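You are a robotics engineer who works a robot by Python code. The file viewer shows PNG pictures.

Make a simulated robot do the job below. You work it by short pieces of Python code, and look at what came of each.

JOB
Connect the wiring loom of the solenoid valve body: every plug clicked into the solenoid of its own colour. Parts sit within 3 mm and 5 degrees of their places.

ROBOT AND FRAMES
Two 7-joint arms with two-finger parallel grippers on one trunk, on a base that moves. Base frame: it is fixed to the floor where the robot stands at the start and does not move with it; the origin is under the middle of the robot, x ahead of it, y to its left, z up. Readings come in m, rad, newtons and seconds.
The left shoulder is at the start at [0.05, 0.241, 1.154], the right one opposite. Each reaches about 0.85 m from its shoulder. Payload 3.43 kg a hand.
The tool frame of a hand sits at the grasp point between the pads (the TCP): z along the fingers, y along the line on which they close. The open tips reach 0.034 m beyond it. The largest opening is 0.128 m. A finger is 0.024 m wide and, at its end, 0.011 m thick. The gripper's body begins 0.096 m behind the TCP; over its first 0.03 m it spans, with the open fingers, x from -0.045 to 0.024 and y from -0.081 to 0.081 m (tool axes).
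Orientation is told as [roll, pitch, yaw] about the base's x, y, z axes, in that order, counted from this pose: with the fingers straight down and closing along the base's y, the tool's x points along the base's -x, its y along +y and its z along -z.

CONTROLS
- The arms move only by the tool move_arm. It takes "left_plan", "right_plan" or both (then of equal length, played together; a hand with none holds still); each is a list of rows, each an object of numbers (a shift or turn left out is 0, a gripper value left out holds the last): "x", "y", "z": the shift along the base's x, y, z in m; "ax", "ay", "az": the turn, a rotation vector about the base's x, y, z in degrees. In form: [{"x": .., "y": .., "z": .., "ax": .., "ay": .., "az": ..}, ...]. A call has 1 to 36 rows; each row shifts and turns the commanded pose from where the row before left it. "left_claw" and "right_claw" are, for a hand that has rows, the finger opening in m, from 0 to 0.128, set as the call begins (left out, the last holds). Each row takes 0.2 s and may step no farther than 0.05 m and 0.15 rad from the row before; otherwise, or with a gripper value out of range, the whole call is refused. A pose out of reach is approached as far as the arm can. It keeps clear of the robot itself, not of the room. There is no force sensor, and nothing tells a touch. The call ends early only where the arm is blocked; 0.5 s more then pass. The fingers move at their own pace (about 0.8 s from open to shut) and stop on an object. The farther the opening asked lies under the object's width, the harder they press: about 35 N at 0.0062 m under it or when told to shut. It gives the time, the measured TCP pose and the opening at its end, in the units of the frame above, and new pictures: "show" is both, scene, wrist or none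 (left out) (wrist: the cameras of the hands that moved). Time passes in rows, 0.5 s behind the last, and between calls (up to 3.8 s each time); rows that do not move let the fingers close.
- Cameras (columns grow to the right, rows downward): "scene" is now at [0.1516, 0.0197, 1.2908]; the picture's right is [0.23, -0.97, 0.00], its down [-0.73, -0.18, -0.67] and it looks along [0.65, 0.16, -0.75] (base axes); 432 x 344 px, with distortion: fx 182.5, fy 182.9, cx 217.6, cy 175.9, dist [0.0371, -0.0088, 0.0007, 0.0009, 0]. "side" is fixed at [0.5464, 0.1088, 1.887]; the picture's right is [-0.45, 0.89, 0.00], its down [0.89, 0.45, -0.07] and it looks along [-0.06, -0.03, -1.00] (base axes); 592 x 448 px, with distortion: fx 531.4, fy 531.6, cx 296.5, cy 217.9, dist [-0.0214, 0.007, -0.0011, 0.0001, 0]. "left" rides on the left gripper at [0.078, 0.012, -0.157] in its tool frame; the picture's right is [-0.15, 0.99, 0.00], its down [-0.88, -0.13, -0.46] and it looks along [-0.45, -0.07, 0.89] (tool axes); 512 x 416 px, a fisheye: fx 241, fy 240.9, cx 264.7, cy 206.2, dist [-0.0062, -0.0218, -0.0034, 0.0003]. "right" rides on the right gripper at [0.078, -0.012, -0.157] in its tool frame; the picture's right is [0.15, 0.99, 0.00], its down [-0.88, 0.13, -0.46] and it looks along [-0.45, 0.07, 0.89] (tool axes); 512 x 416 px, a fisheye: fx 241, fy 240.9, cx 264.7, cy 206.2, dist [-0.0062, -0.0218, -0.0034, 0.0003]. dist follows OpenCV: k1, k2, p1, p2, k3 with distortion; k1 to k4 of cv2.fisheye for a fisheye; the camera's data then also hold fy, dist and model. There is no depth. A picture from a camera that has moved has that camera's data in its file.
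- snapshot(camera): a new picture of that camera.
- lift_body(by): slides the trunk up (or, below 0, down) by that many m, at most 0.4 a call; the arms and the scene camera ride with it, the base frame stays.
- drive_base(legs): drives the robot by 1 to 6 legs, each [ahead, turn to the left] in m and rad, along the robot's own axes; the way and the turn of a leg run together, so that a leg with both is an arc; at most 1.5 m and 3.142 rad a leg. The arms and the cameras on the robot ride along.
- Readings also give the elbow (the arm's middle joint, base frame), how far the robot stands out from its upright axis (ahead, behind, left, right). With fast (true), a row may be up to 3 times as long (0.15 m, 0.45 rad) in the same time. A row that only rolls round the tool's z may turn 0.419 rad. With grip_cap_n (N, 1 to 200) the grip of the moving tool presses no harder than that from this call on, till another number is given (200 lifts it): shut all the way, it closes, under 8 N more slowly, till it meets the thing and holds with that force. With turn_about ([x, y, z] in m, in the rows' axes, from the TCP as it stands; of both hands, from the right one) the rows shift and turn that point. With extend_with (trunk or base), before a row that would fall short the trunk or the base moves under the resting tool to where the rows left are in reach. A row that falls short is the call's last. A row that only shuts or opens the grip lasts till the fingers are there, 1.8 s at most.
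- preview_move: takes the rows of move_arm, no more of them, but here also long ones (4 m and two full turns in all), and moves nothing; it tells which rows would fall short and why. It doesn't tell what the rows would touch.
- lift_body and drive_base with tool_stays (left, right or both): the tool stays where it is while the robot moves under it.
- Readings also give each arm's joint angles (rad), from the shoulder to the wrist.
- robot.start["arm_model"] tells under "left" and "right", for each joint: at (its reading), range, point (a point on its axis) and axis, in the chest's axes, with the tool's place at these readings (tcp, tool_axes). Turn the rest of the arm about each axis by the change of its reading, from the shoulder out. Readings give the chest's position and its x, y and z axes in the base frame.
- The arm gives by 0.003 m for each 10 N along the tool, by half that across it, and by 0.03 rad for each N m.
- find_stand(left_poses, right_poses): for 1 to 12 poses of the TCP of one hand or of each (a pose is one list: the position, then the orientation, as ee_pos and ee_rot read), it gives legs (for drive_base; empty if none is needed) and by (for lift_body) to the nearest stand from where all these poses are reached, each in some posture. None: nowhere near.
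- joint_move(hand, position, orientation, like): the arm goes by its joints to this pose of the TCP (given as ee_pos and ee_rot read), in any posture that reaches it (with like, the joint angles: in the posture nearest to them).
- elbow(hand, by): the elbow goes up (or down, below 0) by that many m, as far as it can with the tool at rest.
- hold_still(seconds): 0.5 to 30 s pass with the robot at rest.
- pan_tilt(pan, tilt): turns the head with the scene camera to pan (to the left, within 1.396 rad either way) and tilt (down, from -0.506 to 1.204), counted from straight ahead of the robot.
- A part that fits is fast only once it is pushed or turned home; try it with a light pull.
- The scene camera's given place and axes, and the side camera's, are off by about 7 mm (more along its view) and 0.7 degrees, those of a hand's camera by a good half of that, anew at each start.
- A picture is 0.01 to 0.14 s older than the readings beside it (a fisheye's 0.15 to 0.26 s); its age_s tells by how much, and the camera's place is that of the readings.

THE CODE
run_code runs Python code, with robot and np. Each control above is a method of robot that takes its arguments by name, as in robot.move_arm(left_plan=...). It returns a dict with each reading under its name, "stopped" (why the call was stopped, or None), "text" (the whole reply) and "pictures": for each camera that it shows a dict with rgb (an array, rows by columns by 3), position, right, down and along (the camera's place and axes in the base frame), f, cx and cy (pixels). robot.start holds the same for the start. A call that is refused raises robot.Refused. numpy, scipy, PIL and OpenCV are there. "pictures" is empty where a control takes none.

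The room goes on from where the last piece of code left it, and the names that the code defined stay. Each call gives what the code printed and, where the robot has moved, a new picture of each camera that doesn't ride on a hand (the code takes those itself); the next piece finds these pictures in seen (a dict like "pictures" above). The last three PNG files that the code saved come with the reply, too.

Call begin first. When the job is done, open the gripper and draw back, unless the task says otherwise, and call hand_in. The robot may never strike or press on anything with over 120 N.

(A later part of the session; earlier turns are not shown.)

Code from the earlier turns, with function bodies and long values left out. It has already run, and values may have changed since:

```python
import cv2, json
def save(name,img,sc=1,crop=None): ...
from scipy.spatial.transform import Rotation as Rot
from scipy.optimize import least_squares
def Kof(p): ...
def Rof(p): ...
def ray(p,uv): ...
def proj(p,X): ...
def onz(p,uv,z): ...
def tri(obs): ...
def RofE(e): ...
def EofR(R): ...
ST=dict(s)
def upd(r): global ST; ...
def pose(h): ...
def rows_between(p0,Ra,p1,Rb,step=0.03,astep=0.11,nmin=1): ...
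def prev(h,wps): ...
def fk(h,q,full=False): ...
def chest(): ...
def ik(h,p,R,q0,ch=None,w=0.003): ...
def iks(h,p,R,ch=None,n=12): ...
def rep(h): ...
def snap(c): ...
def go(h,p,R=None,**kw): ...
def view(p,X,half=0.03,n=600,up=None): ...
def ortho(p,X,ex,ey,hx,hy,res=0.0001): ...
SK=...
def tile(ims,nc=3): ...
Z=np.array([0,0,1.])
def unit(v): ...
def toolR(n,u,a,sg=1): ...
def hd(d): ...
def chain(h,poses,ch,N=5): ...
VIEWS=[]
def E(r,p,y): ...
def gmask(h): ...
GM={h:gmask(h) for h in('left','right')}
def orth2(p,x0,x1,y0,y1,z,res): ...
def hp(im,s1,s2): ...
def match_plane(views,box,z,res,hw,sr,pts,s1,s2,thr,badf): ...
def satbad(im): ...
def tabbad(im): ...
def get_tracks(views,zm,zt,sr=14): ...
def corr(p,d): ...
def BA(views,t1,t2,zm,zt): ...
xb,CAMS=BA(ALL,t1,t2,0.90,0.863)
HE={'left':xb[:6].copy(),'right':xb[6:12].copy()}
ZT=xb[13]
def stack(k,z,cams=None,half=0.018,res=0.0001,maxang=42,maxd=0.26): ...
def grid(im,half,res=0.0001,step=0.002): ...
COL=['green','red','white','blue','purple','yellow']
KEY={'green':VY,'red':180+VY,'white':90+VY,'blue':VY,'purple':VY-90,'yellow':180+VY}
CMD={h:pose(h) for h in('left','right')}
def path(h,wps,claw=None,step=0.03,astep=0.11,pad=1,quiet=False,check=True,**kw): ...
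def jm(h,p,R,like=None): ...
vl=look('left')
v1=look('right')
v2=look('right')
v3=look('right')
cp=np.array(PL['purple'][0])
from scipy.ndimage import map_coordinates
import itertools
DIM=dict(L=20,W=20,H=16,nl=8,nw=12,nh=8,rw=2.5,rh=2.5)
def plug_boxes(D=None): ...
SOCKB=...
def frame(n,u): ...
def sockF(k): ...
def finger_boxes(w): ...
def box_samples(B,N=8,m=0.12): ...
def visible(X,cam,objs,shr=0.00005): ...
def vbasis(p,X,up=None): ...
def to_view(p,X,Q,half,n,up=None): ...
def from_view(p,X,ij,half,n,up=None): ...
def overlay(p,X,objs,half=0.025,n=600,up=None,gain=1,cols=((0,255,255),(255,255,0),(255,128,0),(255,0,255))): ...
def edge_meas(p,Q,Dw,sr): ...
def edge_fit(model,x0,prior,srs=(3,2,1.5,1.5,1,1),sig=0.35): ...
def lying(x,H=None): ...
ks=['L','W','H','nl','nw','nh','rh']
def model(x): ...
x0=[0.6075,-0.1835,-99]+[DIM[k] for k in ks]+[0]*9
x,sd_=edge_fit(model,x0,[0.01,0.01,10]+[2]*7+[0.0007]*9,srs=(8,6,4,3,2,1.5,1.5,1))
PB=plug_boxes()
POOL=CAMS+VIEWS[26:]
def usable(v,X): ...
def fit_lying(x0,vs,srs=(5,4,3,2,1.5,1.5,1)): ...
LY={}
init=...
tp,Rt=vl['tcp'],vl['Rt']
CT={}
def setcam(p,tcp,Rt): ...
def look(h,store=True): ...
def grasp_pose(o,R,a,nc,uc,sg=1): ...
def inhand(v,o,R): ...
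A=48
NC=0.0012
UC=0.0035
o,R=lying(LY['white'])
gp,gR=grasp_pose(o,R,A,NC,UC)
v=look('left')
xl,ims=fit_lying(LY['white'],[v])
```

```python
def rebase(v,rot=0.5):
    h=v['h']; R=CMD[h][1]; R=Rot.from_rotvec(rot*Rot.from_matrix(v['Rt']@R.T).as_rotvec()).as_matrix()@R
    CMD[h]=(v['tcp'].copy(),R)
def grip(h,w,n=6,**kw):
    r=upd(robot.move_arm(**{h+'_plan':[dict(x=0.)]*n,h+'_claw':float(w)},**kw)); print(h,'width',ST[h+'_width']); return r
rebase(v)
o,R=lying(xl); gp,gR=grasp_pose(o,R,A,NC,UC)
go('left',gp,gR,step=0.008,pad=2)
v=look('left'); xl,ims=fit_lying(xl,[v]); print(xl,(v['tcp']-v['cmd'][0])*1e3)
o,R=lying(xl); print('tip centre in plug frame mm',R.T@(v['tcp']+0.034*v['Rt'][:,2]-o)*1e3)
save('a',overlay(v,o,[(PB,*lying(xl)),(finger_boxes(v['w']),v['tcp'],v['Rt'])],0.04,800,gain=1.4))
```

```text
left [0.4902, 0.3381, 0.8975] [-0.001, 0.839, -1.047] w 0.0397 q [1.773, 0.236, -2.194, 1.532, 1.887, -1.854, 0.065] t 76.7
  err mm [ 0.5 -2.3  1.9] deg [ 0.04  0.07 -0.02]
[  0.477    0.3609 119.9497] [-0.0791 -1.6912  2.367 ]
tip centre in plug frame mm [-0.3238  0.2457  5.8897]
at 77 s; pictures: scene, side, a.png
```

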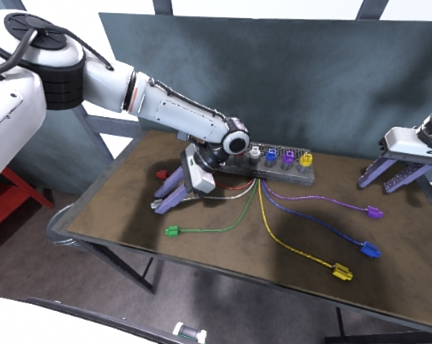

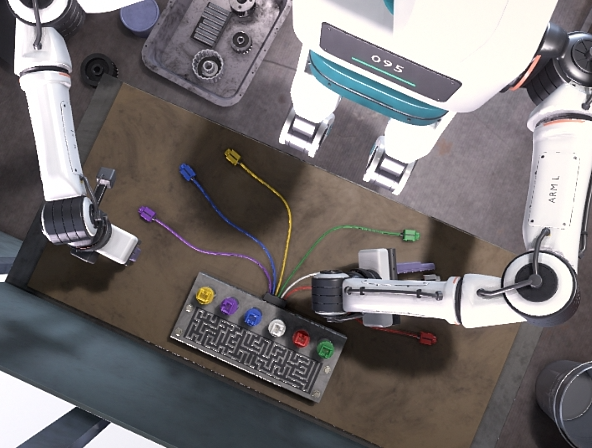

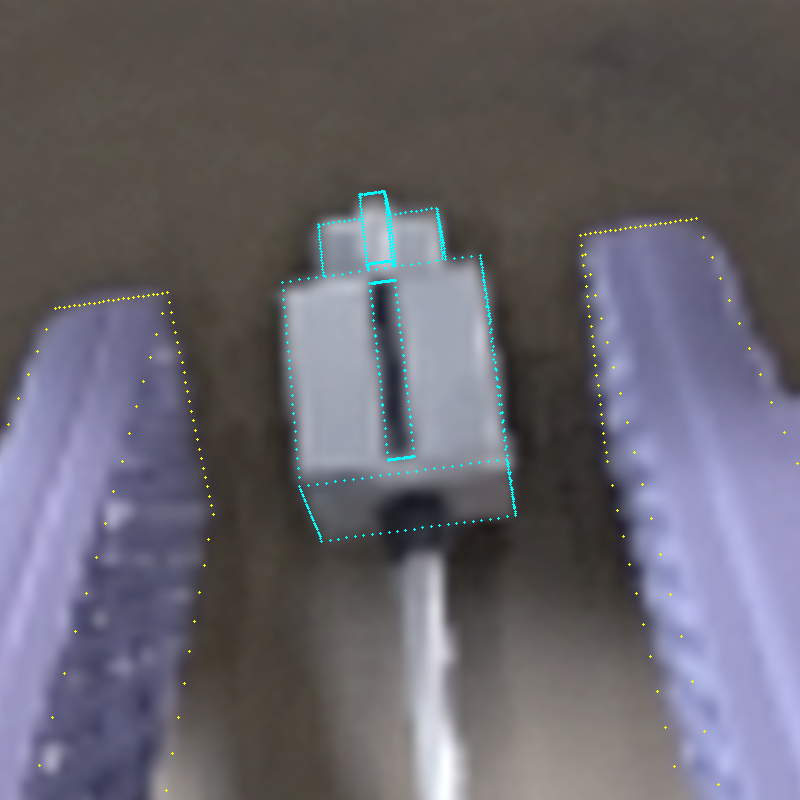

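```python
rebase(v,0)
go('left',gp,None,step=0.008,pad=2)
v=look('left'); xl,ims=fit_lying(xl,[v]); print(xl,(v['tcp']-v['cmd'][0])*1e3)
o,R=lying(xl); print('tip centre in plug frame mm',R.T@(v['tcp']+0.034*v['Rt'][:,2]-o)*1e3)
print(ST['chest position'])
```

```text
left [0.4906, 0.3405, 0.8936] [-0.001, 0.839, -1.047] w 0.0397 q [1.77, 0.239, -2.197, 1.529, 1.881, -1.85, 0.061] t 77.4
  err mm [ 0.9  0.1 -2. ] deg [ 0.04  0.07 -0.02]
[  0.4776   0.3596 120.5653] [ 0.5033 -0.0393 -1.2395]
tip centre in plug frame mm [ 2.3033 -1.2134  2.2588]
[0.1088, 0.0982, 1.1579]
at 77 s; pictures: scene, side
```

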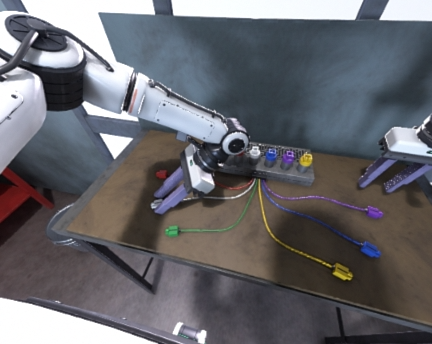

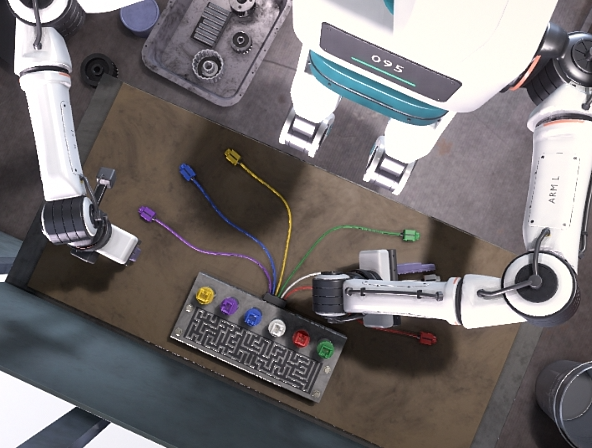

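```python
grip('left',0.0,n=7)
go('left',CMD['left'][0]+[0,0,0.03],None,step=0.015,pad=2)
v=look('left')
def fit_inhand(vs,h,ih,holder,srs=(3,2,1.5,1.5,1),pri=(0.002,0.0004,0.002,0.6,4,0.6),shift=0.0008):
    "ih=(o,R) in the tool frame; vs: views; holder: view of the holding hand for each"
    def pz(x): return ih[0]+x[:3],Rot.from_rotvec(np.radians(x[3:6])).as_matrix()@ih[1]
    def model(x):
        o,R=pz(x); out=[]
        for i,(v,hv) in enumerate(zip(vs,holder)):
            d=x[6+3*i:9+3*i]*(v['h']!=h)
            out.append((v,(PB,hv['tcp']+hv['Rt']@o+d,hv['Rt']@R),[(finger_boxes(max(hv['w'],0.0121) if hv['w']<0.016 else 0.0199),hv['tcp']+d,hv['Rt'])]))
        return out
    x,sd_=edge_fit(model,np.zeros(6+3*len(vs)),list(pri)+[shift]*3*len(vs),srs=srs)
    print('d mm',(x[:3]*1e3).round(2),'deg',x[3:6].round(2),'sd',(sd_[:3]*1e3).round(2),sd_[3:6].round(2),'shift',(x[6:]*1e3).round(1))
    return pz(x),[overlay(v,ob[1],[ob]+occ,0.03,650,gain=1.3) for v,ob,occ in model(x)]
def nominal_ih(a,nc,uc,sg=1):
    gp,gR=grasp_pose(np.zeros(3),np.eye(3),a,nc,uc,sg); return -gR.T@gp,gR.T
IH,ims=fit_inhand([v],'left',nominal_ih(A,0.0018,0.003),[v],pri=(0.002,0.001,0.002,0.6,1,0.6)); print(IH)
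save('a',np.hstack([ims[0],view(v,v['tcp']+v['Rt']@IH[0],0.03,650)]))
```

```text
left width 0.0178
left [0.4909, 0.3405, 0.925] [-0.003, 0.836, -1.048] w 0.0178 q [1.826, 0.264, -2.164, 1.56, 1.909, -1.901, 0.056] t 80.5
  err mm [ 1.2  0.1 -0.6] deg [-0.14  0.05  0.01]
d mm [0.49 0.11 1.17] deg [-0.39 -0.   -0.12] sd [0.53 0.13 1.27] [0.45 0.8  0.48] shift [0. 0. 0.]
(array([-0.0029,  0.0001,  0.0358]), array([[ 0.6691, -0.0021,  0.7432],
       [ 0.0037, -1.    , -0.0061],
       [ 0.7432,  0.0068, -0.6691]]))
at 81 s; pictures: scene, side, a.png
```

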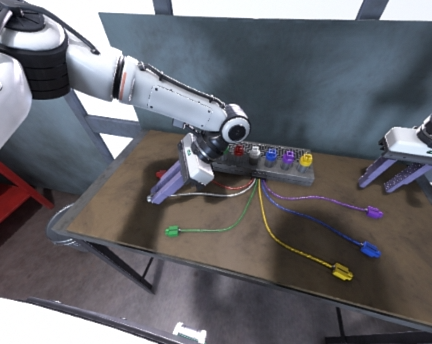

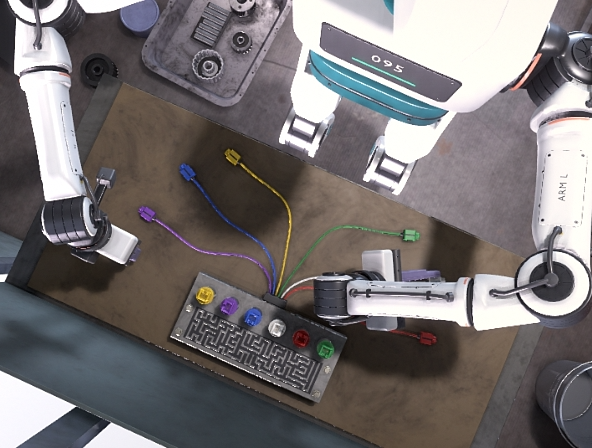

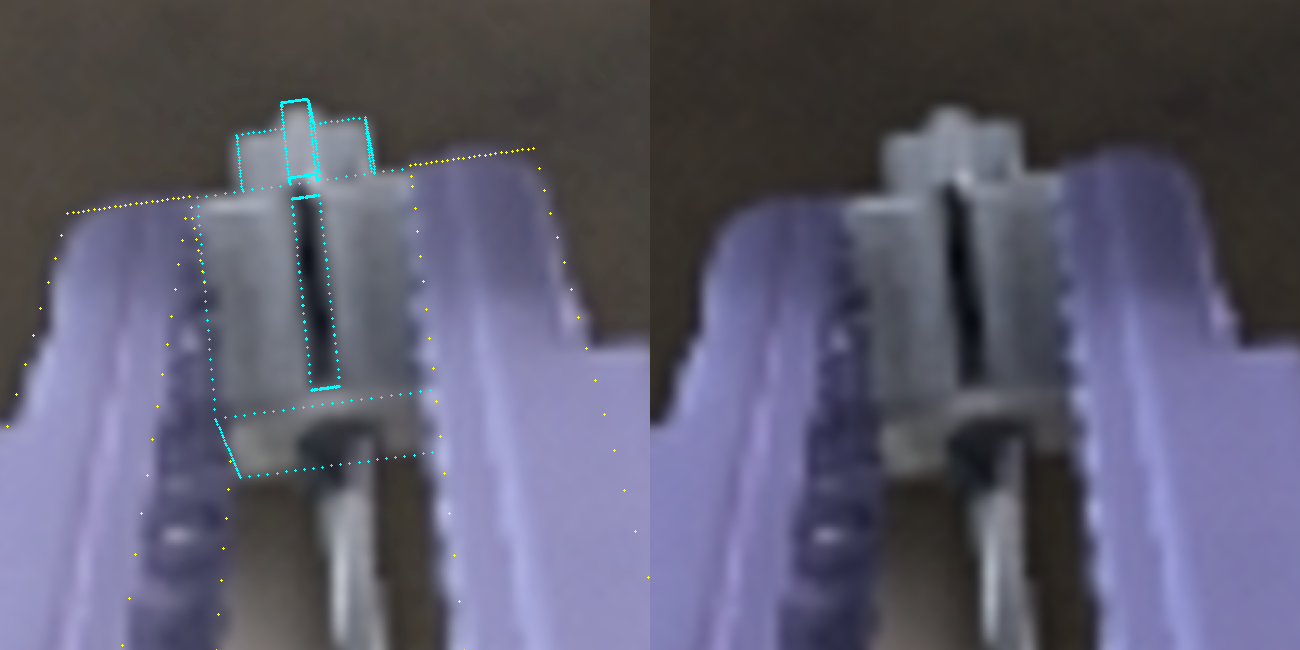

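```python
def tool_for(o,R,ih): Rt=R@ih[1].T; return np.array(o,float)-Rt@ih[0],Rt
def pf(yaw,pitch):
    "plug frame with nose heading yaw, pitched down by pitch"
    p=np.radians(pitch); return frame(np.cos(p)*hd(yaw)-np.sin(p)*Z,np.sin(p)*hd(yaw)+np.cos(p)*Z)
def dense(wps,ih,h,n=4):
    p,R=CMD[h]; o0=p+R@ih[0];R0_=R@ih[1]; out=[]
    for o1,R1 in wps:
        rv=Rot.from_matrix(R1@R0_.T).as_rotvec(); o1=np.array(o1,float)
        for t in np.arange(1,n+1)/n: out.append(tool_for(o0+(o1-o0)*t,Rot.from_rotvec(rv*t).as_matrix()@R0_,ih))
        o0,R0_=o1,R1
    return out
IH=nominal_ih(A,0.0012,0.0035)
path('left',dense([([0.52,0.29,0.97],pf(116,40)),([0.57,0.22,1.02],pf(106,85))],IH,'left'),step=0.02,astep=0.1)
save('a',look('left'),2)
```

```text
left [0.5643, 0.2433, 1.0459] [0.002, -0.652, -1.296] w 0.0178 q [1.861, 0.995, -1.676, 1.908, 2.053, -1.059, -0.489] t 85.1
  err mm [ 0.9  0.2 -0.4] deg [-0.32 -0.19 -0.19]
at 85 s; pictures: scene, side, a.png
```

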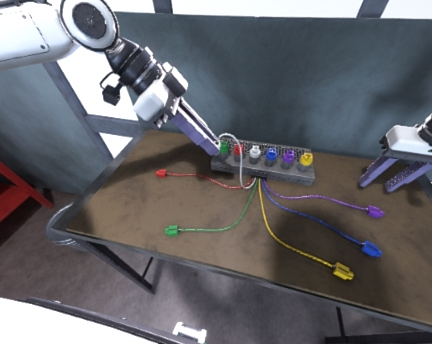

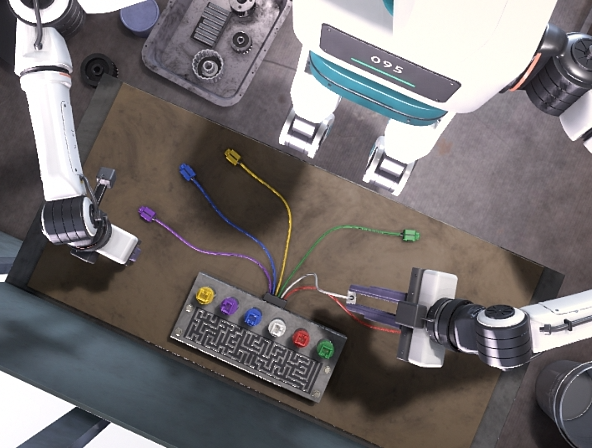

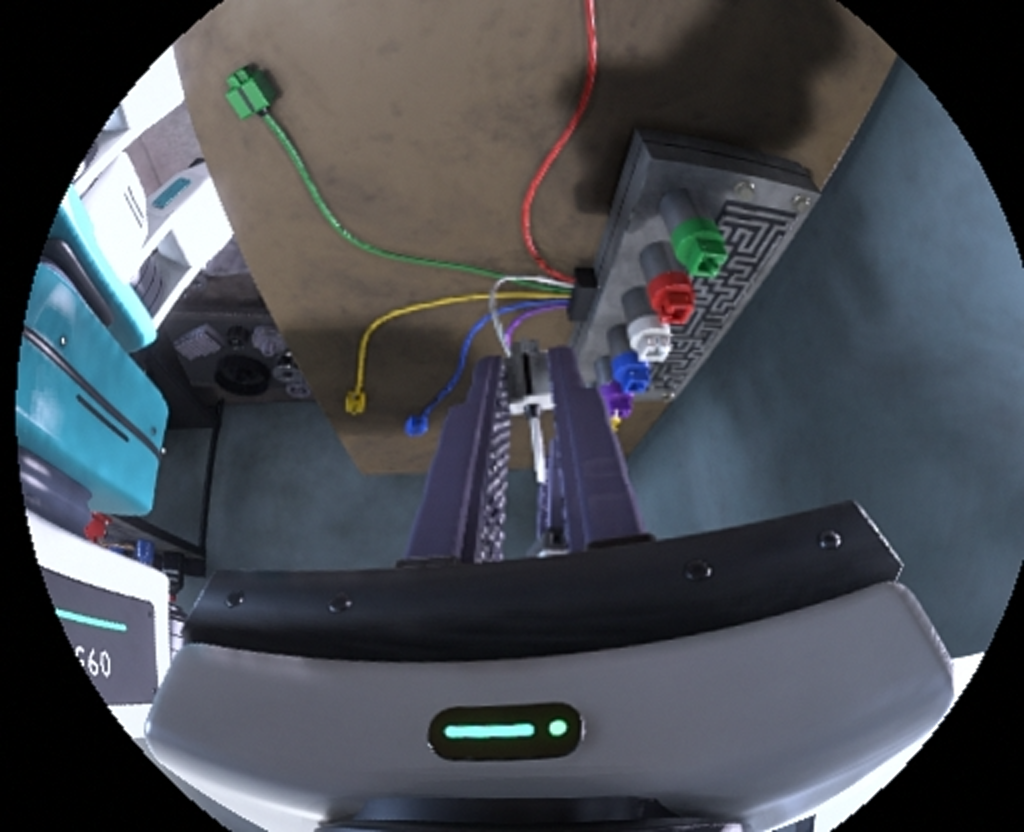

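```python
def hover(k,gap):
    o,R=sockF(k); return o+Z*(0.011+0.0079+gap),R
path('left',dense([(hover('white',0.035)[0],sockF('white')[1]),hover('white',0.012)],IH,'left',n=2),step=0.015,astep=0.1,pad=2)
vl=look('left'); save('a',vl,2)
o,R=vl['tcp']+vl['Rt']@IH[0],vl['Rt']@IH[1]
save('b',overlay(vl,SK['white']+0.015*Z,[(PB,o,R),(SOCKB,*sockF('white'))],0.035,800,up=Z))
```

```text
left [0.6798, 0.1647, 1.0043] [0.0, -0.734, -1.522] w 0.0178 q [1.613, 0.52, -1.566, 1.222, 2.183, -1.15, -0.979] t 88.0
  err mm [ 0.7 -0.4 -0.7] deg [-0.06 -0.   -0.  ]
at 88 s; pictures: scene, side, a.png, b.png
```

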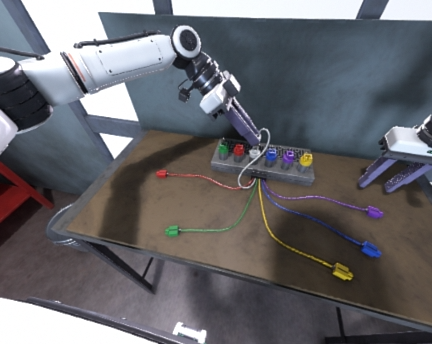

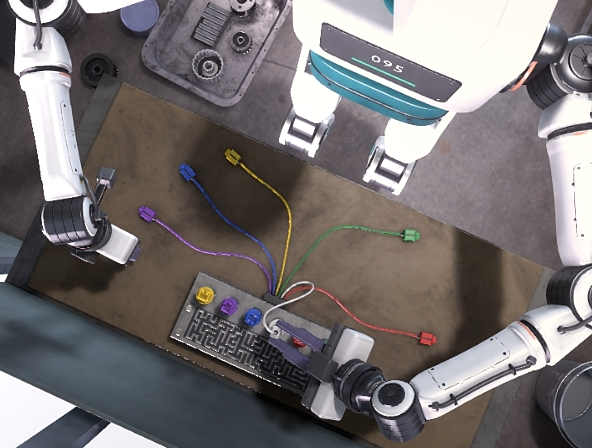

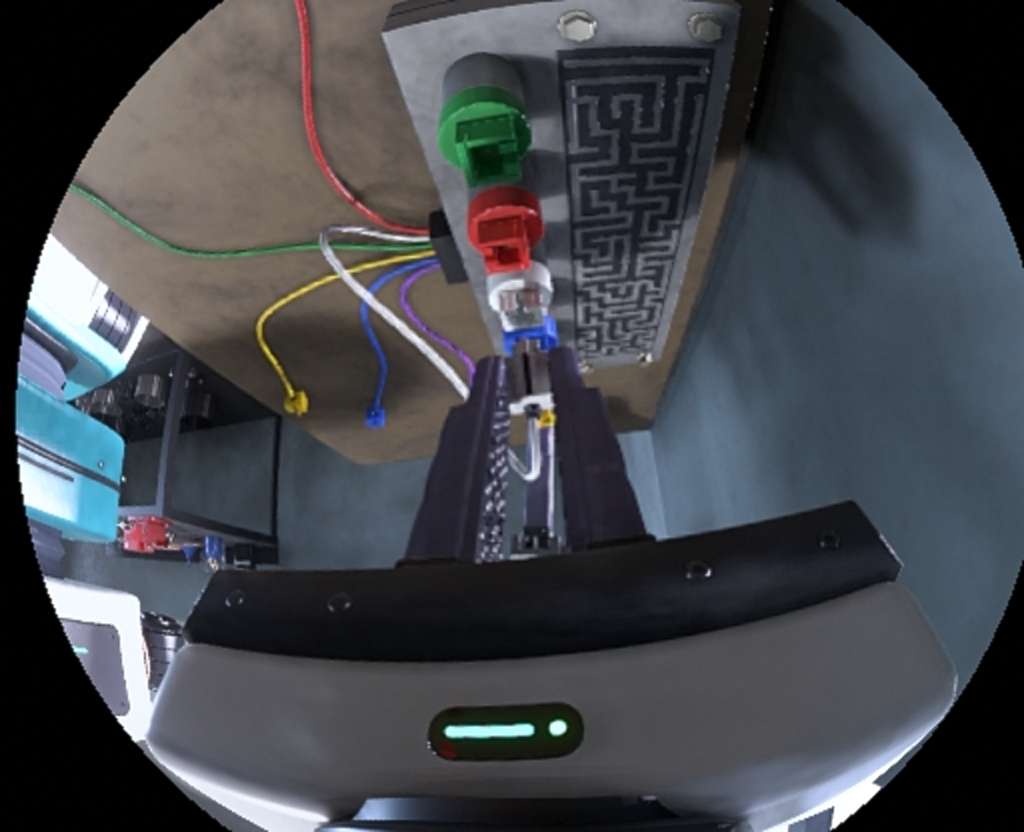

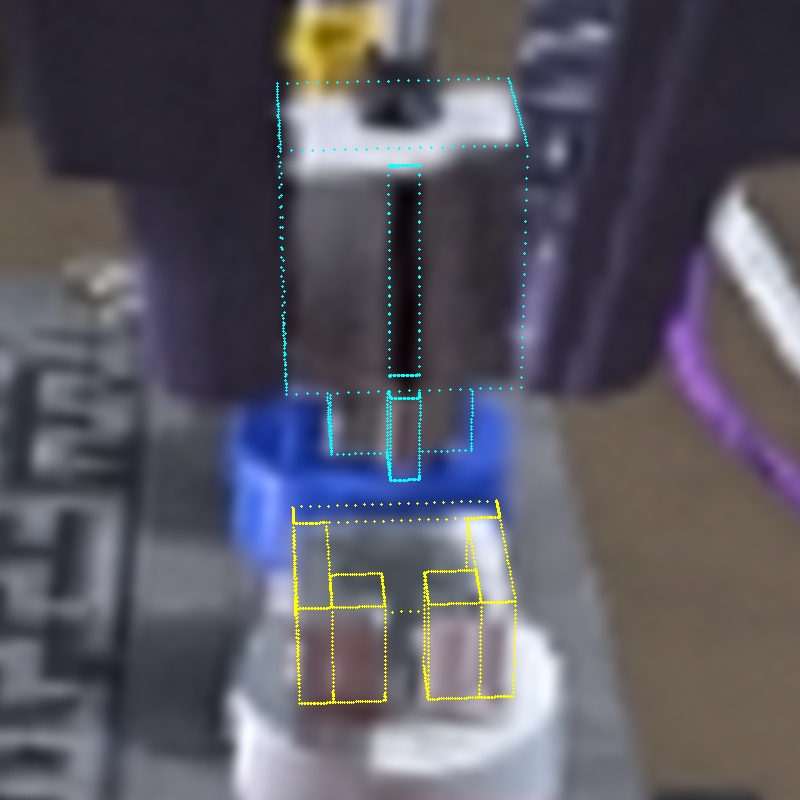

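```python
def campose(h,C,Rt): return np.array(C,float)-Rt@CT[h][0],Rt
op,oR=campose('right',[0.53,0.02,1.0],E(0,-68,-5))
print(op)
for q,m in iks('right',op,oR): print(q,m)
print(prev('right',[([0.62,-0.15,1.03],E(0,-40,0)),(op,oR)]))
```

```text
[0.703  0.0162 1.0121]
[ 0.6548  0.1928 -0.7485  1.9865 -0.3104 -1.5534  0.8168] 0.4537267362741111
[ 0.938   0.4051 -1.0708  1.9866 -0.0822 -1.6231  1.1637] 0.38398701816724956
[ 1.8839  0.388  -2.1065  1.9857 -2.6595  1.4324 -1.1008] 0.20281685465639931
[ 0.5536  0.07   -0.6262  1.9856  2.7367  1.4954 -2.4777] 0.12561546829383197
every row is in reach
at 88 s; pictures: scene, side
```

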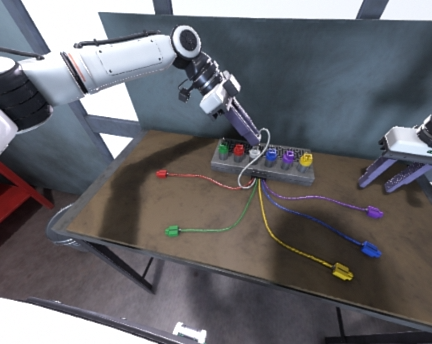

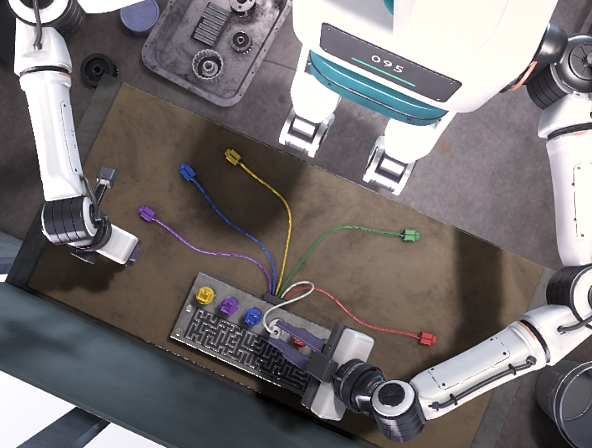

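```python
path('right',[([0.66,-0.17,1.0],E(0,-20,0)),([0.65,-0.10,1.03],E(0,-50,0)),(op,oR)],claw=0.02,pad=2)
vr=look('right'); vl=look('left'); save('a',vr,2)
def objs_at(k,hv,ih,dp=np.zeros(3),ds=np.zeros(3)):
    o,R=sockF(k)
    return [(PB,hv['tcp']+hv['Rt']@ih[0]+dp,hv['Rt']@ih[1]),(SOCKB,o+ds,R),(finger_boxes(0.0199),hv['tcp']+dp,hv['Rt'])]
X=SK['white']+0.015*Z
save('b',np.hstack([overlay(vr,X,objs_at('white',vl,IH),0.035,700,up=Z),view(vr,X,0.035,700,up=Z)]))
```

```text
right [0.7038, 0.0169, 1.0144] [-0.003, -1.184, -0.08] w 0.0202 q [1.653, 0.483, -1.843, 1.986, -2.784, 1.524, -1.328] t 91.3
  err mm [0.8 0.7 2.3] deg [-0.05  0.17  0.26]
at 91 s; pictures: scene, side, a.png, b.png
```

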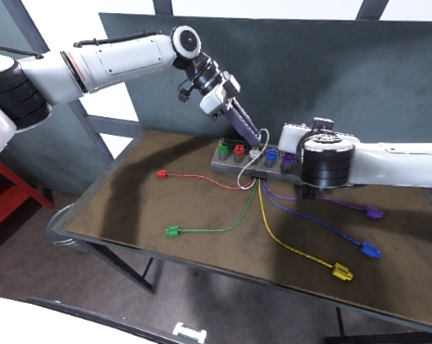

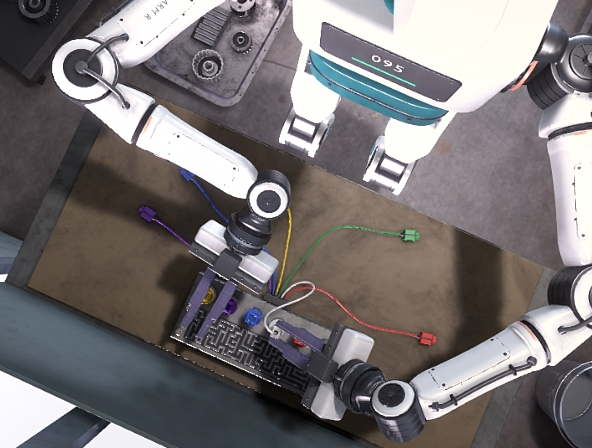

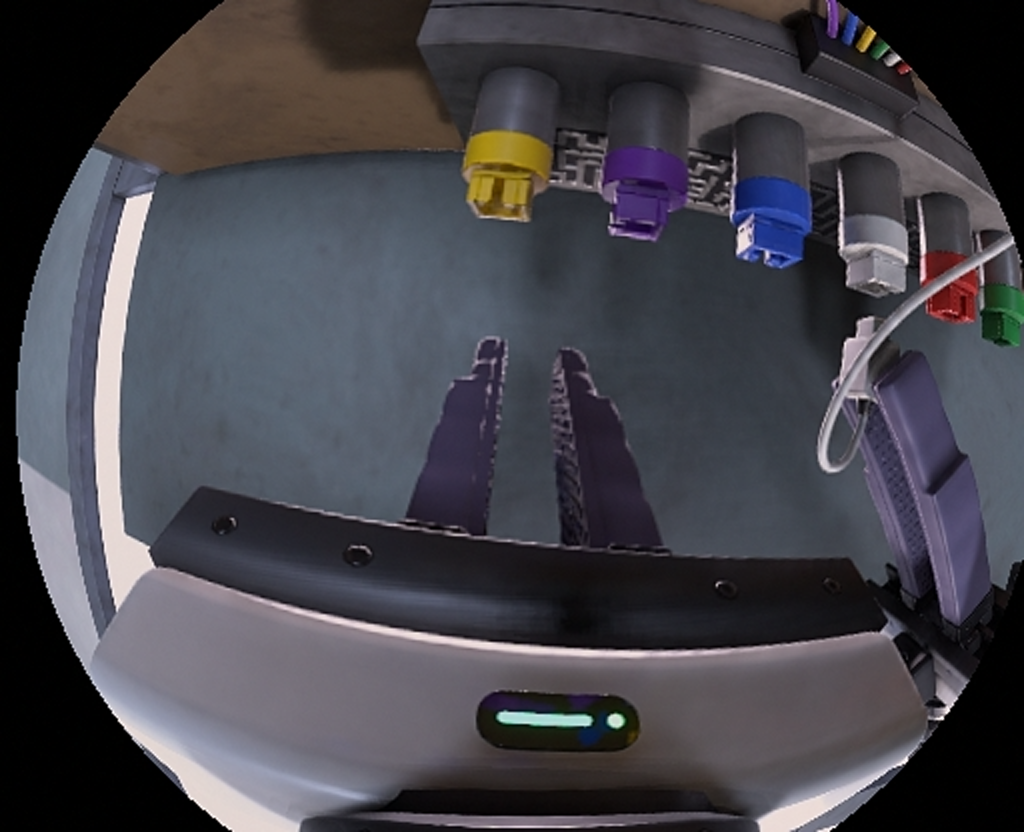

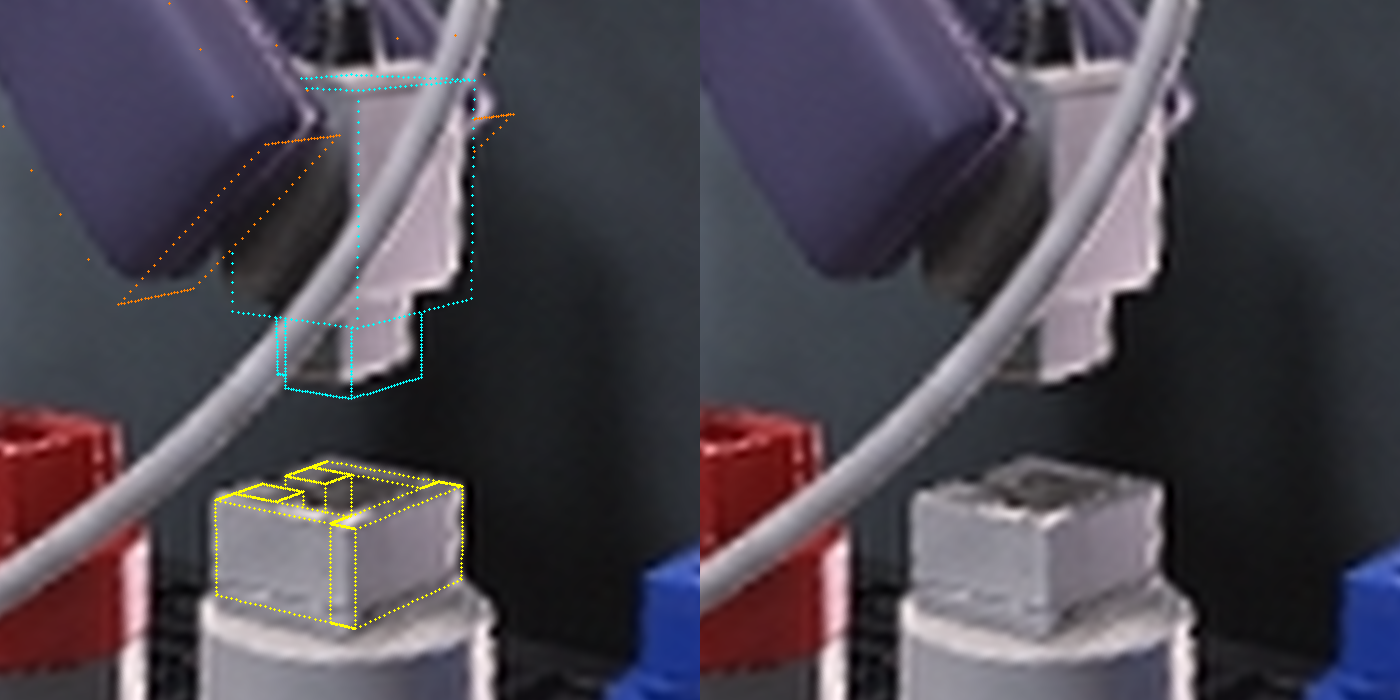

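```python
_bs0=box_samples; _cache={}
def box_samples(B,N=8,m=0.12):
    key=(B.tobytes(),N,m)
    if key not in _cache:
        Q,Dd=_bs0(B,N,m); ax=np.abs(Dd).argmax(1); e1=np.eye(3)[(ax+1)%3]*2e-5; e2=np.eye(3)[(ax+2)%3]*2e-5
        cnt=0
        for a,b in itertools.product((-1,1),(-1,1)):
            q=Q+a*e1+b*e2; cnt=cnt+np.any([((q>bb[0]-1e-9)&(q<bb[1]+1e-9)).all(1) for bb in B],0)
        keep=(cnt==1)|(cnt==3); _cache[key]=(Q[keep],Dd[keep])
    return _cache[key]
CAPB=np.array([[[10,-12,-12],[22,12,12]]])*1e-3
DONE=[]
def shifted(v,d):
    q=dict(v); q['position']=v['position']+d; return q
def align_fit(k,hv,ih,others,srs=(3,2,1.5,1.5,1),show=True,half=0.03,pr=(0.0015,0.0005,0.0015,0.5,2,0.5),name='a',gain=1.3):
    vs=[hv]+others
    for v in vs:
        if 'fl' not in v: v['fl']=np.sqrt(v['rgb'].astype(np.float32)/255)*255
    def ihx(x): return ih[0]+x[:3],Rot.from_rotvec(np.radians(x[3:6])).as_matrix()@ih[1]
    def model(x):
        out=[]; d0=x[6:9]; ob=objs_at(k,hv,ihx(x),dp=d0)
        for i,v in enumerate(vs):
            q=shifted(v,x[6+3*i:9+3*i])
            out.append((q,ob[0],ob[1:]))
            j=COL.index(k)
            for kk in COL[max(0,j-1):j+2]:
                if kk==k or (kk not in DONE and usable(v,SK[kk])):
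                    out.append((q,(SOCKB,*sockF(kk)),[ob[0],ob[2]]+[(SOCKB,*sockF(k3)) for k3 in COL if k3!=kk]+[(PB,*hover(k3,-0.0079)) for k3 in DONE if k3!=k]))
        return out
    x,sd_=edge_fit(model,np.zeros(6+3*len(vs)),list(pr)+[0.001]*3*len(vs),srs=srs)
    ih2=ihx(x); ob=objs_at(k,hv,ih2,dp=x[6:9]); o,R=ob[0][1:]; so,sR=sockF(k)
    tip=o+R[:,0]*0.0189; e=tip-so; ang=np.degrees(Rot.from_matrix(R@sR.T).as_rotvec())
    print('ih d',(x[:3]*1e3).round(2),x[3:6].round(2),'cam shifts',(x[6:]*1e3).round(1))
    print('nose tip - rim centre (base mm)',(e*1e3).round(2),'tilt deg',ang.round(2))
    if show:
        X=so+0.012*Z; ims=[]
        for i,v in enumerate(vs):
            q=shifted(v,x[6+3*i:9+3*i]); ims+=[overlay(q,X,ob,half,600,up=Z,gain=gain),overlay(q,X,[],half,600,up=Z,gain=gain)]
        save(name,tile(ims,2))
    return ih2,e,ang
IH2,e,ang=align_fit('white',vl,IH,[vr])
```

```text
ih d [ 1.03  0.12 -0.56] [-0.29 -0.92  0.06] cam shifts [-1.  -0.9  1.4  1.2  0.4 -0.7]
nose tip - rim centre (base mm) [-0.69 -0.52 12.84] tilt deg [-0.9  -0.27  0.23]
at 91 s; pictures: a.png
```

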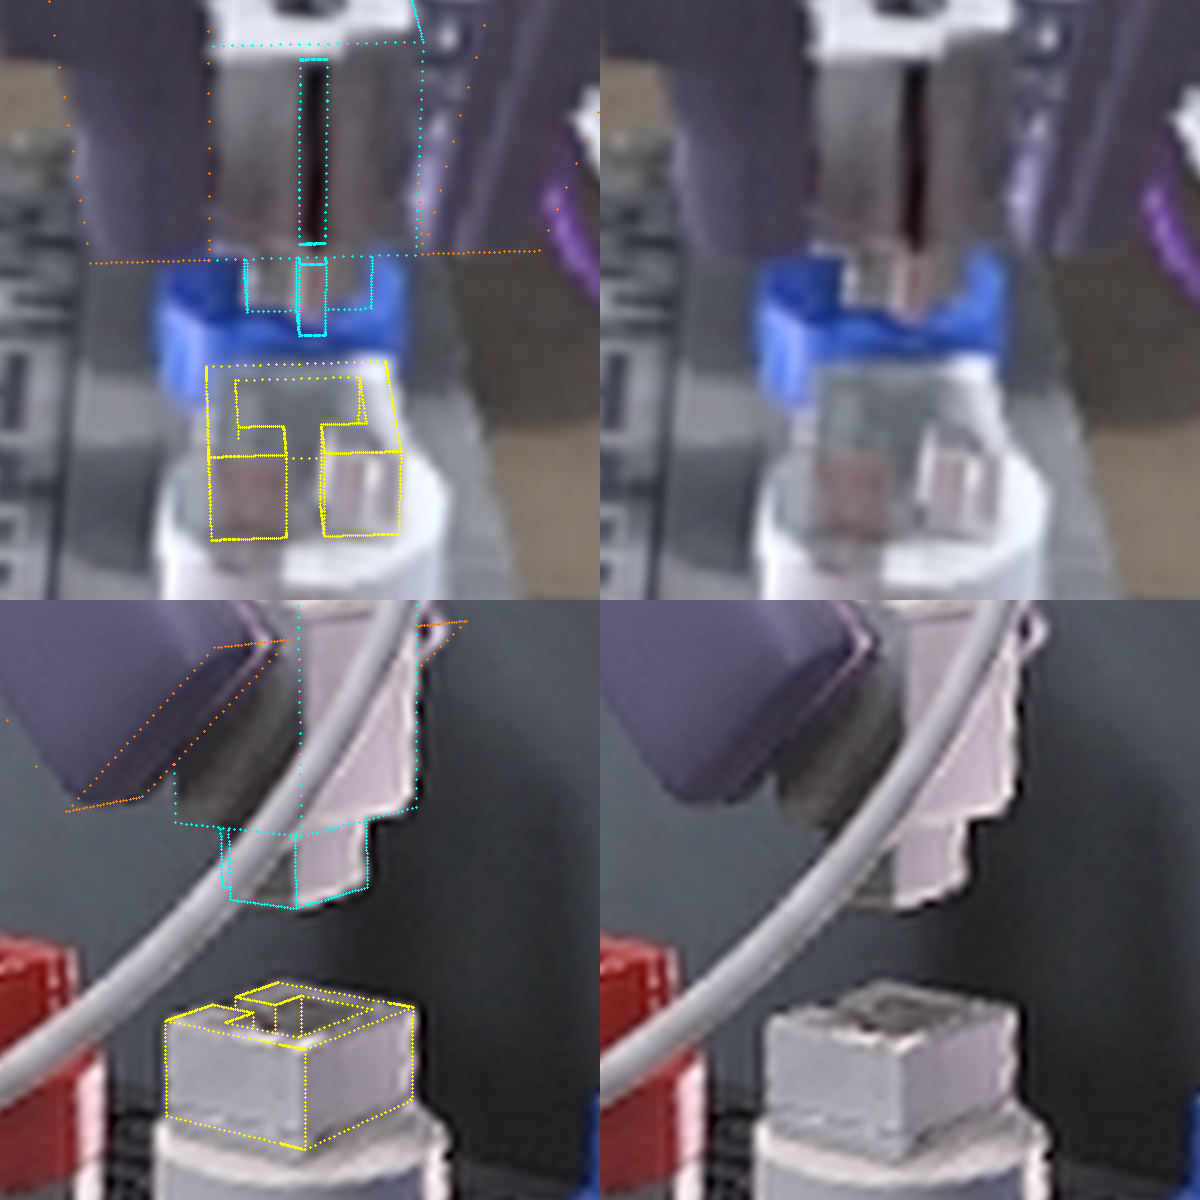

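```python
def nudge(h,ih,d,ang=(0,0,0),step=0.005,pad=2,**kw):
    p,R=CMD[h]; t=ih[0]+ih[1][:,0]*0.0189; tip=p+R@t
    R2=Rot.from_rotvec(np.radians(ang)).as_matrix()@R
    return go(h,tip+np.array(d)-R2@t,R2,step=step,pad=pad,**kw)
IH=IH2
nudge('left',IH,-e+[0,0,0.0025],-0.6*ang)
vl=look('left');vr=look('right')
IH2,e,ang=align_fit('white',vl,IH,[vr],pr=(0.0007,0.0003,0.0007,0.3,1,0.3))
```

```text
left [0.6813, 0.1658, 0.9947] [-0.005, -0.725, -1.517] w 0.0178 q [1.602, 0.515, -1.585, 1.211, 2.187, -1.138, -0.995] t 92.4
  err mm [ 1.4  0.6 -0.2] deg [-0.09  0.08  0.23]
Traceback (most recent call last):
  File "code34", line 31, in align_fit
    x,sd_=edge_fit(model,np.zeros(6+3*len(vs)),list(pr)+[0.001]*3*len(vs),srs=srs)
          ~~~~~~~~^^^^^^^^^^^^^^^^^^^^^^^^^^^^^^^^^^^^^^^^^^^^^^^^^^^^^^^^^^^^^^^^
  File "code24", line 70, in edge_fit
    m,nr,w=edge_meas(p,Qw[v],Dd[v]@R.T,sr); M.append((v,m,nr,w*np.sqrt(np.minimum(ln[v]/0.015,1))))
           ~~~~~~~~~^^^^^^^^^^^^^^^^^^^^^^
  File "code24", line 50, in edge_meas
    uv=proj(p,Q); t=proj(p,Q+Dw/np.linalg.norm(Dw,axis=1)[:,None]*1e-4)-uv; t/=np.linalg.norm(t,axis=1)[:,None]; nr=np.c_[-t[:,1],t[:,0]]
  File "code2", line 23, in proj
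    return uv if len(uv)>1 else uv[0]
                                ~~^^^
IndexError: index 0 is out of bounds for axis 0 with size 0
at 92 s; pictures: scene, side
```

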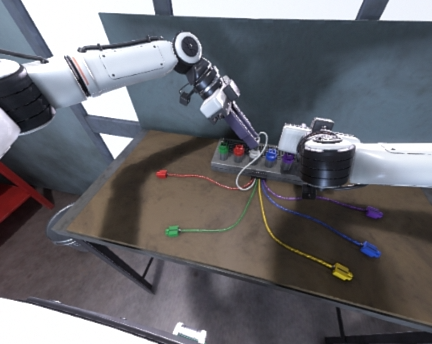

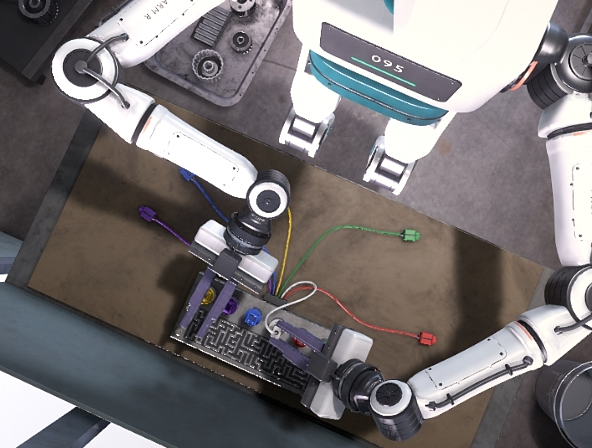

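```python
def edge_fit(model,x0,prior,srs=(3,2,1.5,1.5,1,1),sig=0.35):
    x0=np.array(x0,float); x=x0.copy(); prior=np.array(prior,float)
    for sr in srs:
        M=[]
        for p,(B,o,R),occ in model(x):
            Q,Dd=box_samples(B); Qw=o+Q@R.T; ln=np.linalg.norm(Dd,axis=1)
            v=visible(Qw,p['position'],[(B,o,R)]+occ)&(ln>0.002)
            if v.sum()<4: M.append(None); continue
            m,nr,w=edge_meas(p,Qw[v],Dd[v]@R.T,sr); M.append((Q[v],m,nr,w*np.sqrt(np.minimum(ln[v]/0.015,1))))
        def f(x):
            out=[]
            for (p,(B,o,R),occ),mm in zip(model(x),M):
                if mm is None: continue
                Q,m,nr,w=mm; e=((proj(p,o+Q@R.T)-m)*nr).sum(1)/sig/max(1,sr/1.5)
                out.append(0.6*w*np.sign(e)*np.sqrt(2*np.log1p(e*e/2)))
            return np.concatenate(out+[(x-x0)/prior])
        r=least_squares(f,x,x_scale=prior,max_nfev=15); x=r.x
    return x,np.sqrt(np.diag(np.linalg.inv(r.jac.T@r.jac)))
IH2,e,ang=align_fit('white',vl,IH,[vr],pr=(0.0007,0.0003,0.0007,0.3,1,0.3))
```

```text
ih d [-0.1  -0.14  0.32] [ 0.14  0.67 -0.21] cam shifts [-0.5  0.   1.   1.   0.4 -0.8]
nose tip - rim centre (base mm) [0.7  1.4  1.94] tilt deg [0.23 0.17 0.25]
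at 92 s; pictures: a.png
```

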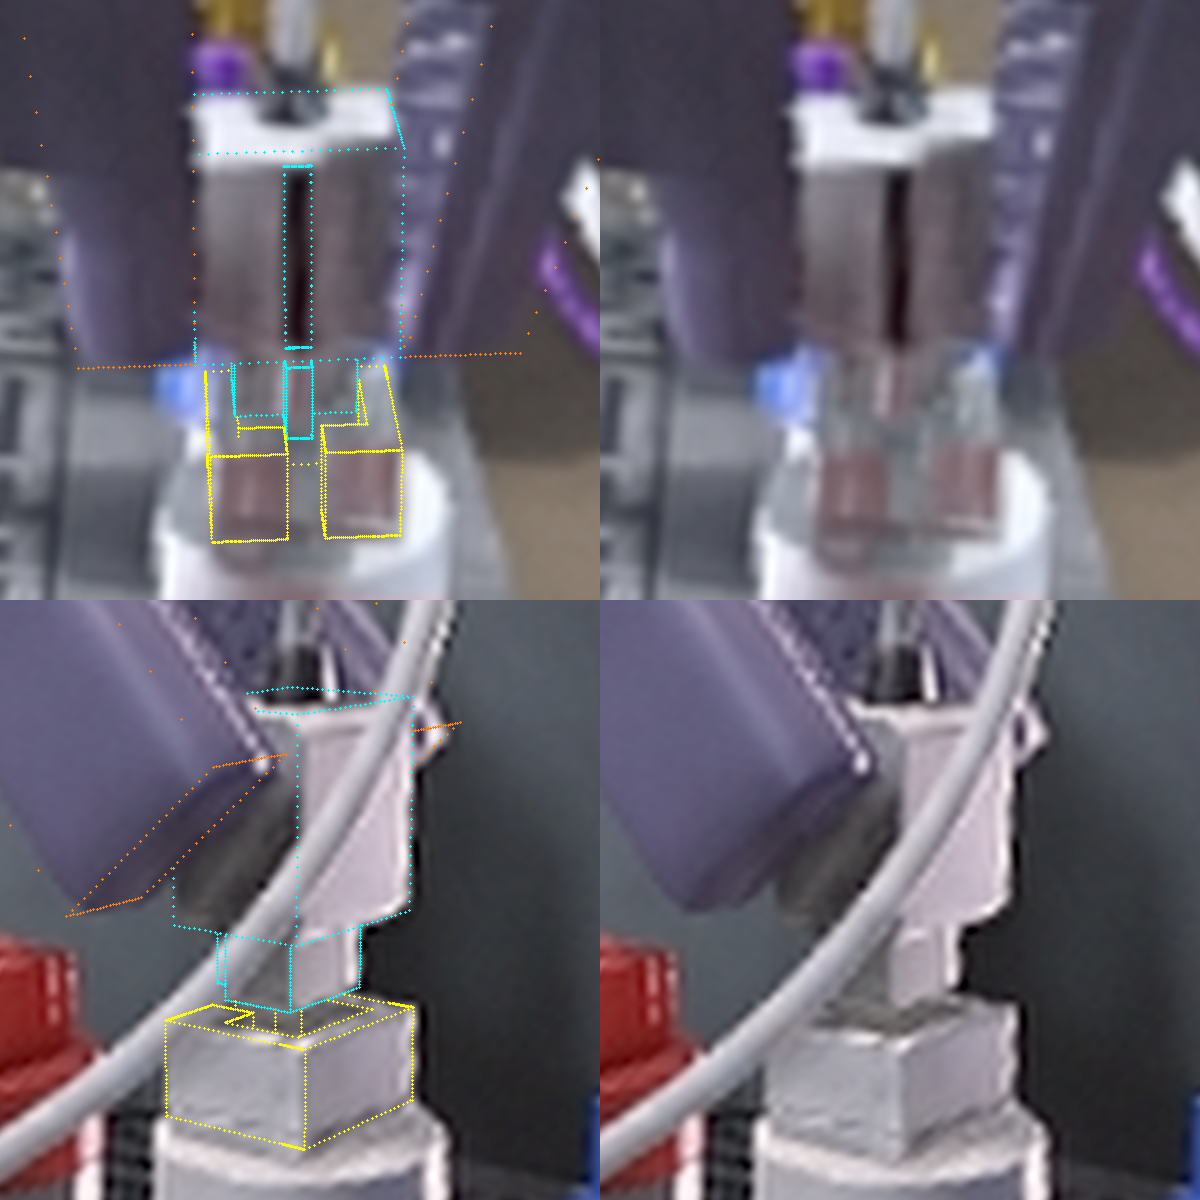

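```python
IH=IH2
nudge('left',IH,[-0.0006,-0.0011,-0.0004])
vl=look('left');vr=look('right')
IH2,e,ang=align_fit('white',vl,IH,[vr],pr=(0.0005,0.0003,0.0005,0.3,0.7,0.3))
```

```text
left [0.6797, 0.1632, 0.9944] [-0.005, -0.725, -1.517] w 0.0178 q [1.602, 0.515, -1.585, 1.216, 2.185, -1.134, -0.99] t 93.1
  err mm [ 0.4 -0.9 -0.1] deg [-0.09  0.08  0.23]
ih d [-0.05  0.02 -0.07] [ 0.05  0.2  -0.17] cam shifts [ 0.6  0.8  0.7  0.8  0.4 -0.5]
nose tip - rim centre (base mm) [0.19 0.44 1.66] tilt deg [0.4  0.35 0.38]
at 93 s; pictures: scene, side, a.png
```

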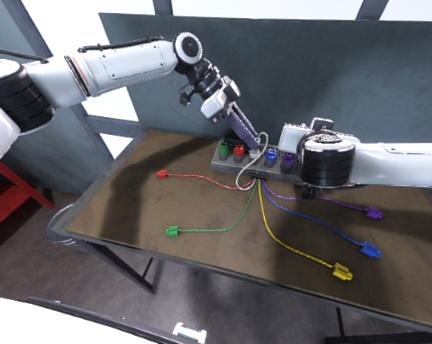

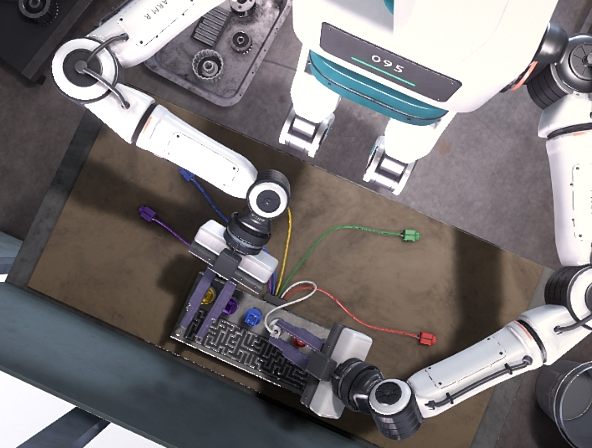

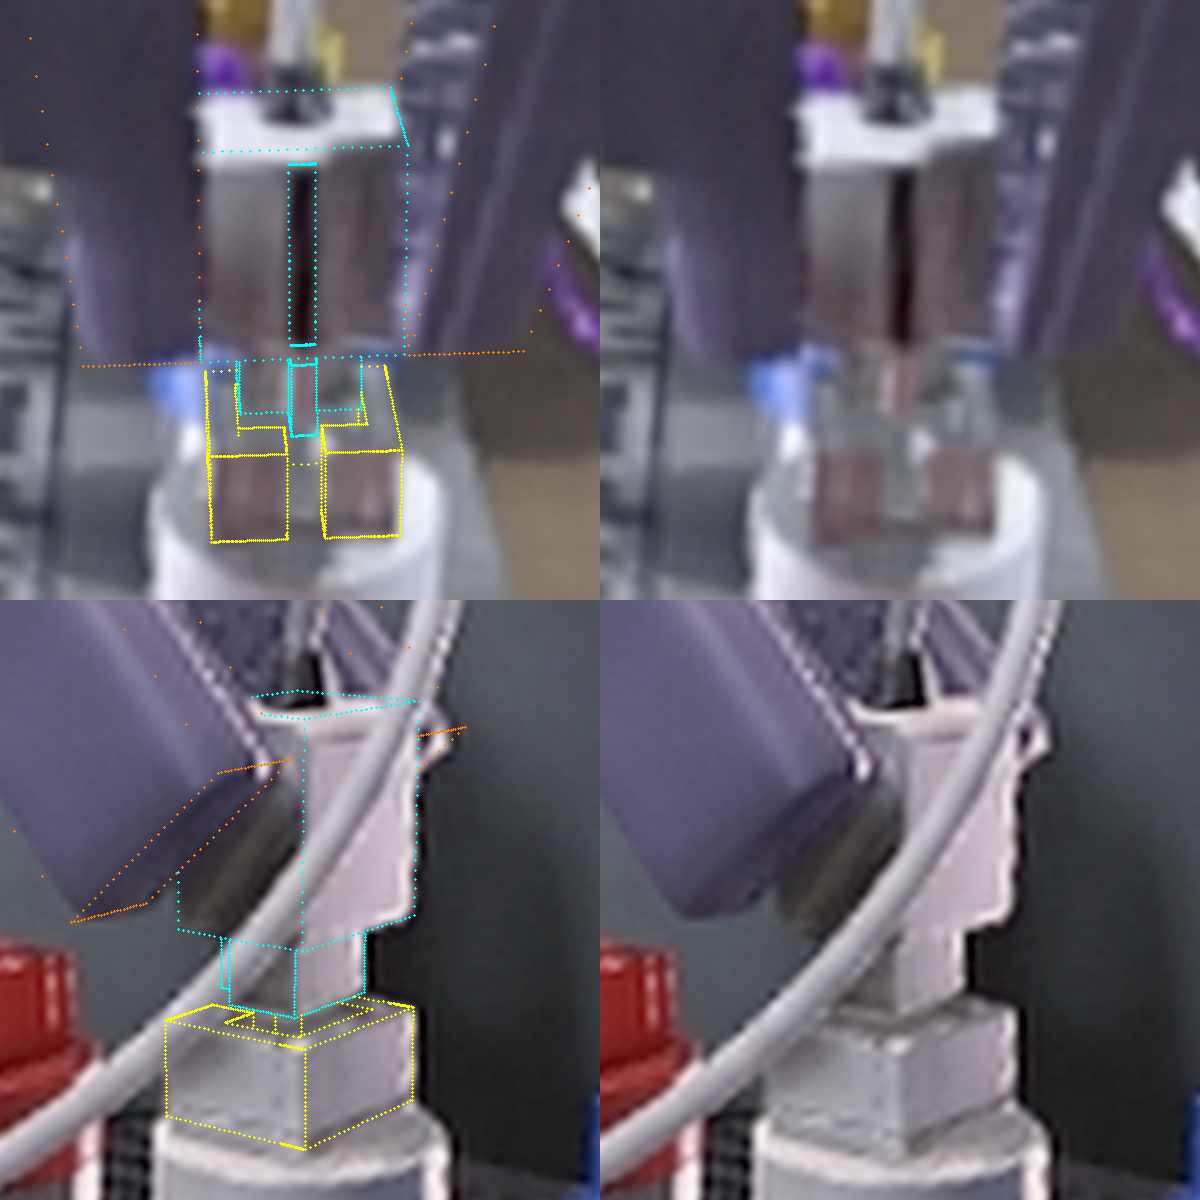

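```python
nudge('left',IH,[-0.0001,-0.0003,-0.006],step=0.002)
vl=look('left');vr=look('right')
IH2,e,ang=align_fit('white',vl,IH,[vr],pr=(0.0005,0.0003,0.0005,0.3,1.5,0.3))
```

```text
left [0.679, 0.1639, 0.9909] [-0.003, -0.73, -1.519] w 0.0178 q [1.593, 0.517, -1.581, 1.218, 2.183, -1.127, -0.997] t 94.4
  err mm [-0.2  0.1  2.4] deg [-0.37 -0.02  0.19]
ih d [ 0.15 -0.02  0.02] [ 0.04  0.42 -0.12] cam shifts [ 0.3  0.2  1.5  0.7  0.4 -0.4]
nose tip - rim centre (base mm) [ 0.06 -0.08 -1.26] tilt deg [0.32 0.2  0.3 ]
at 94 s; pictures: scene, side, a.png
```

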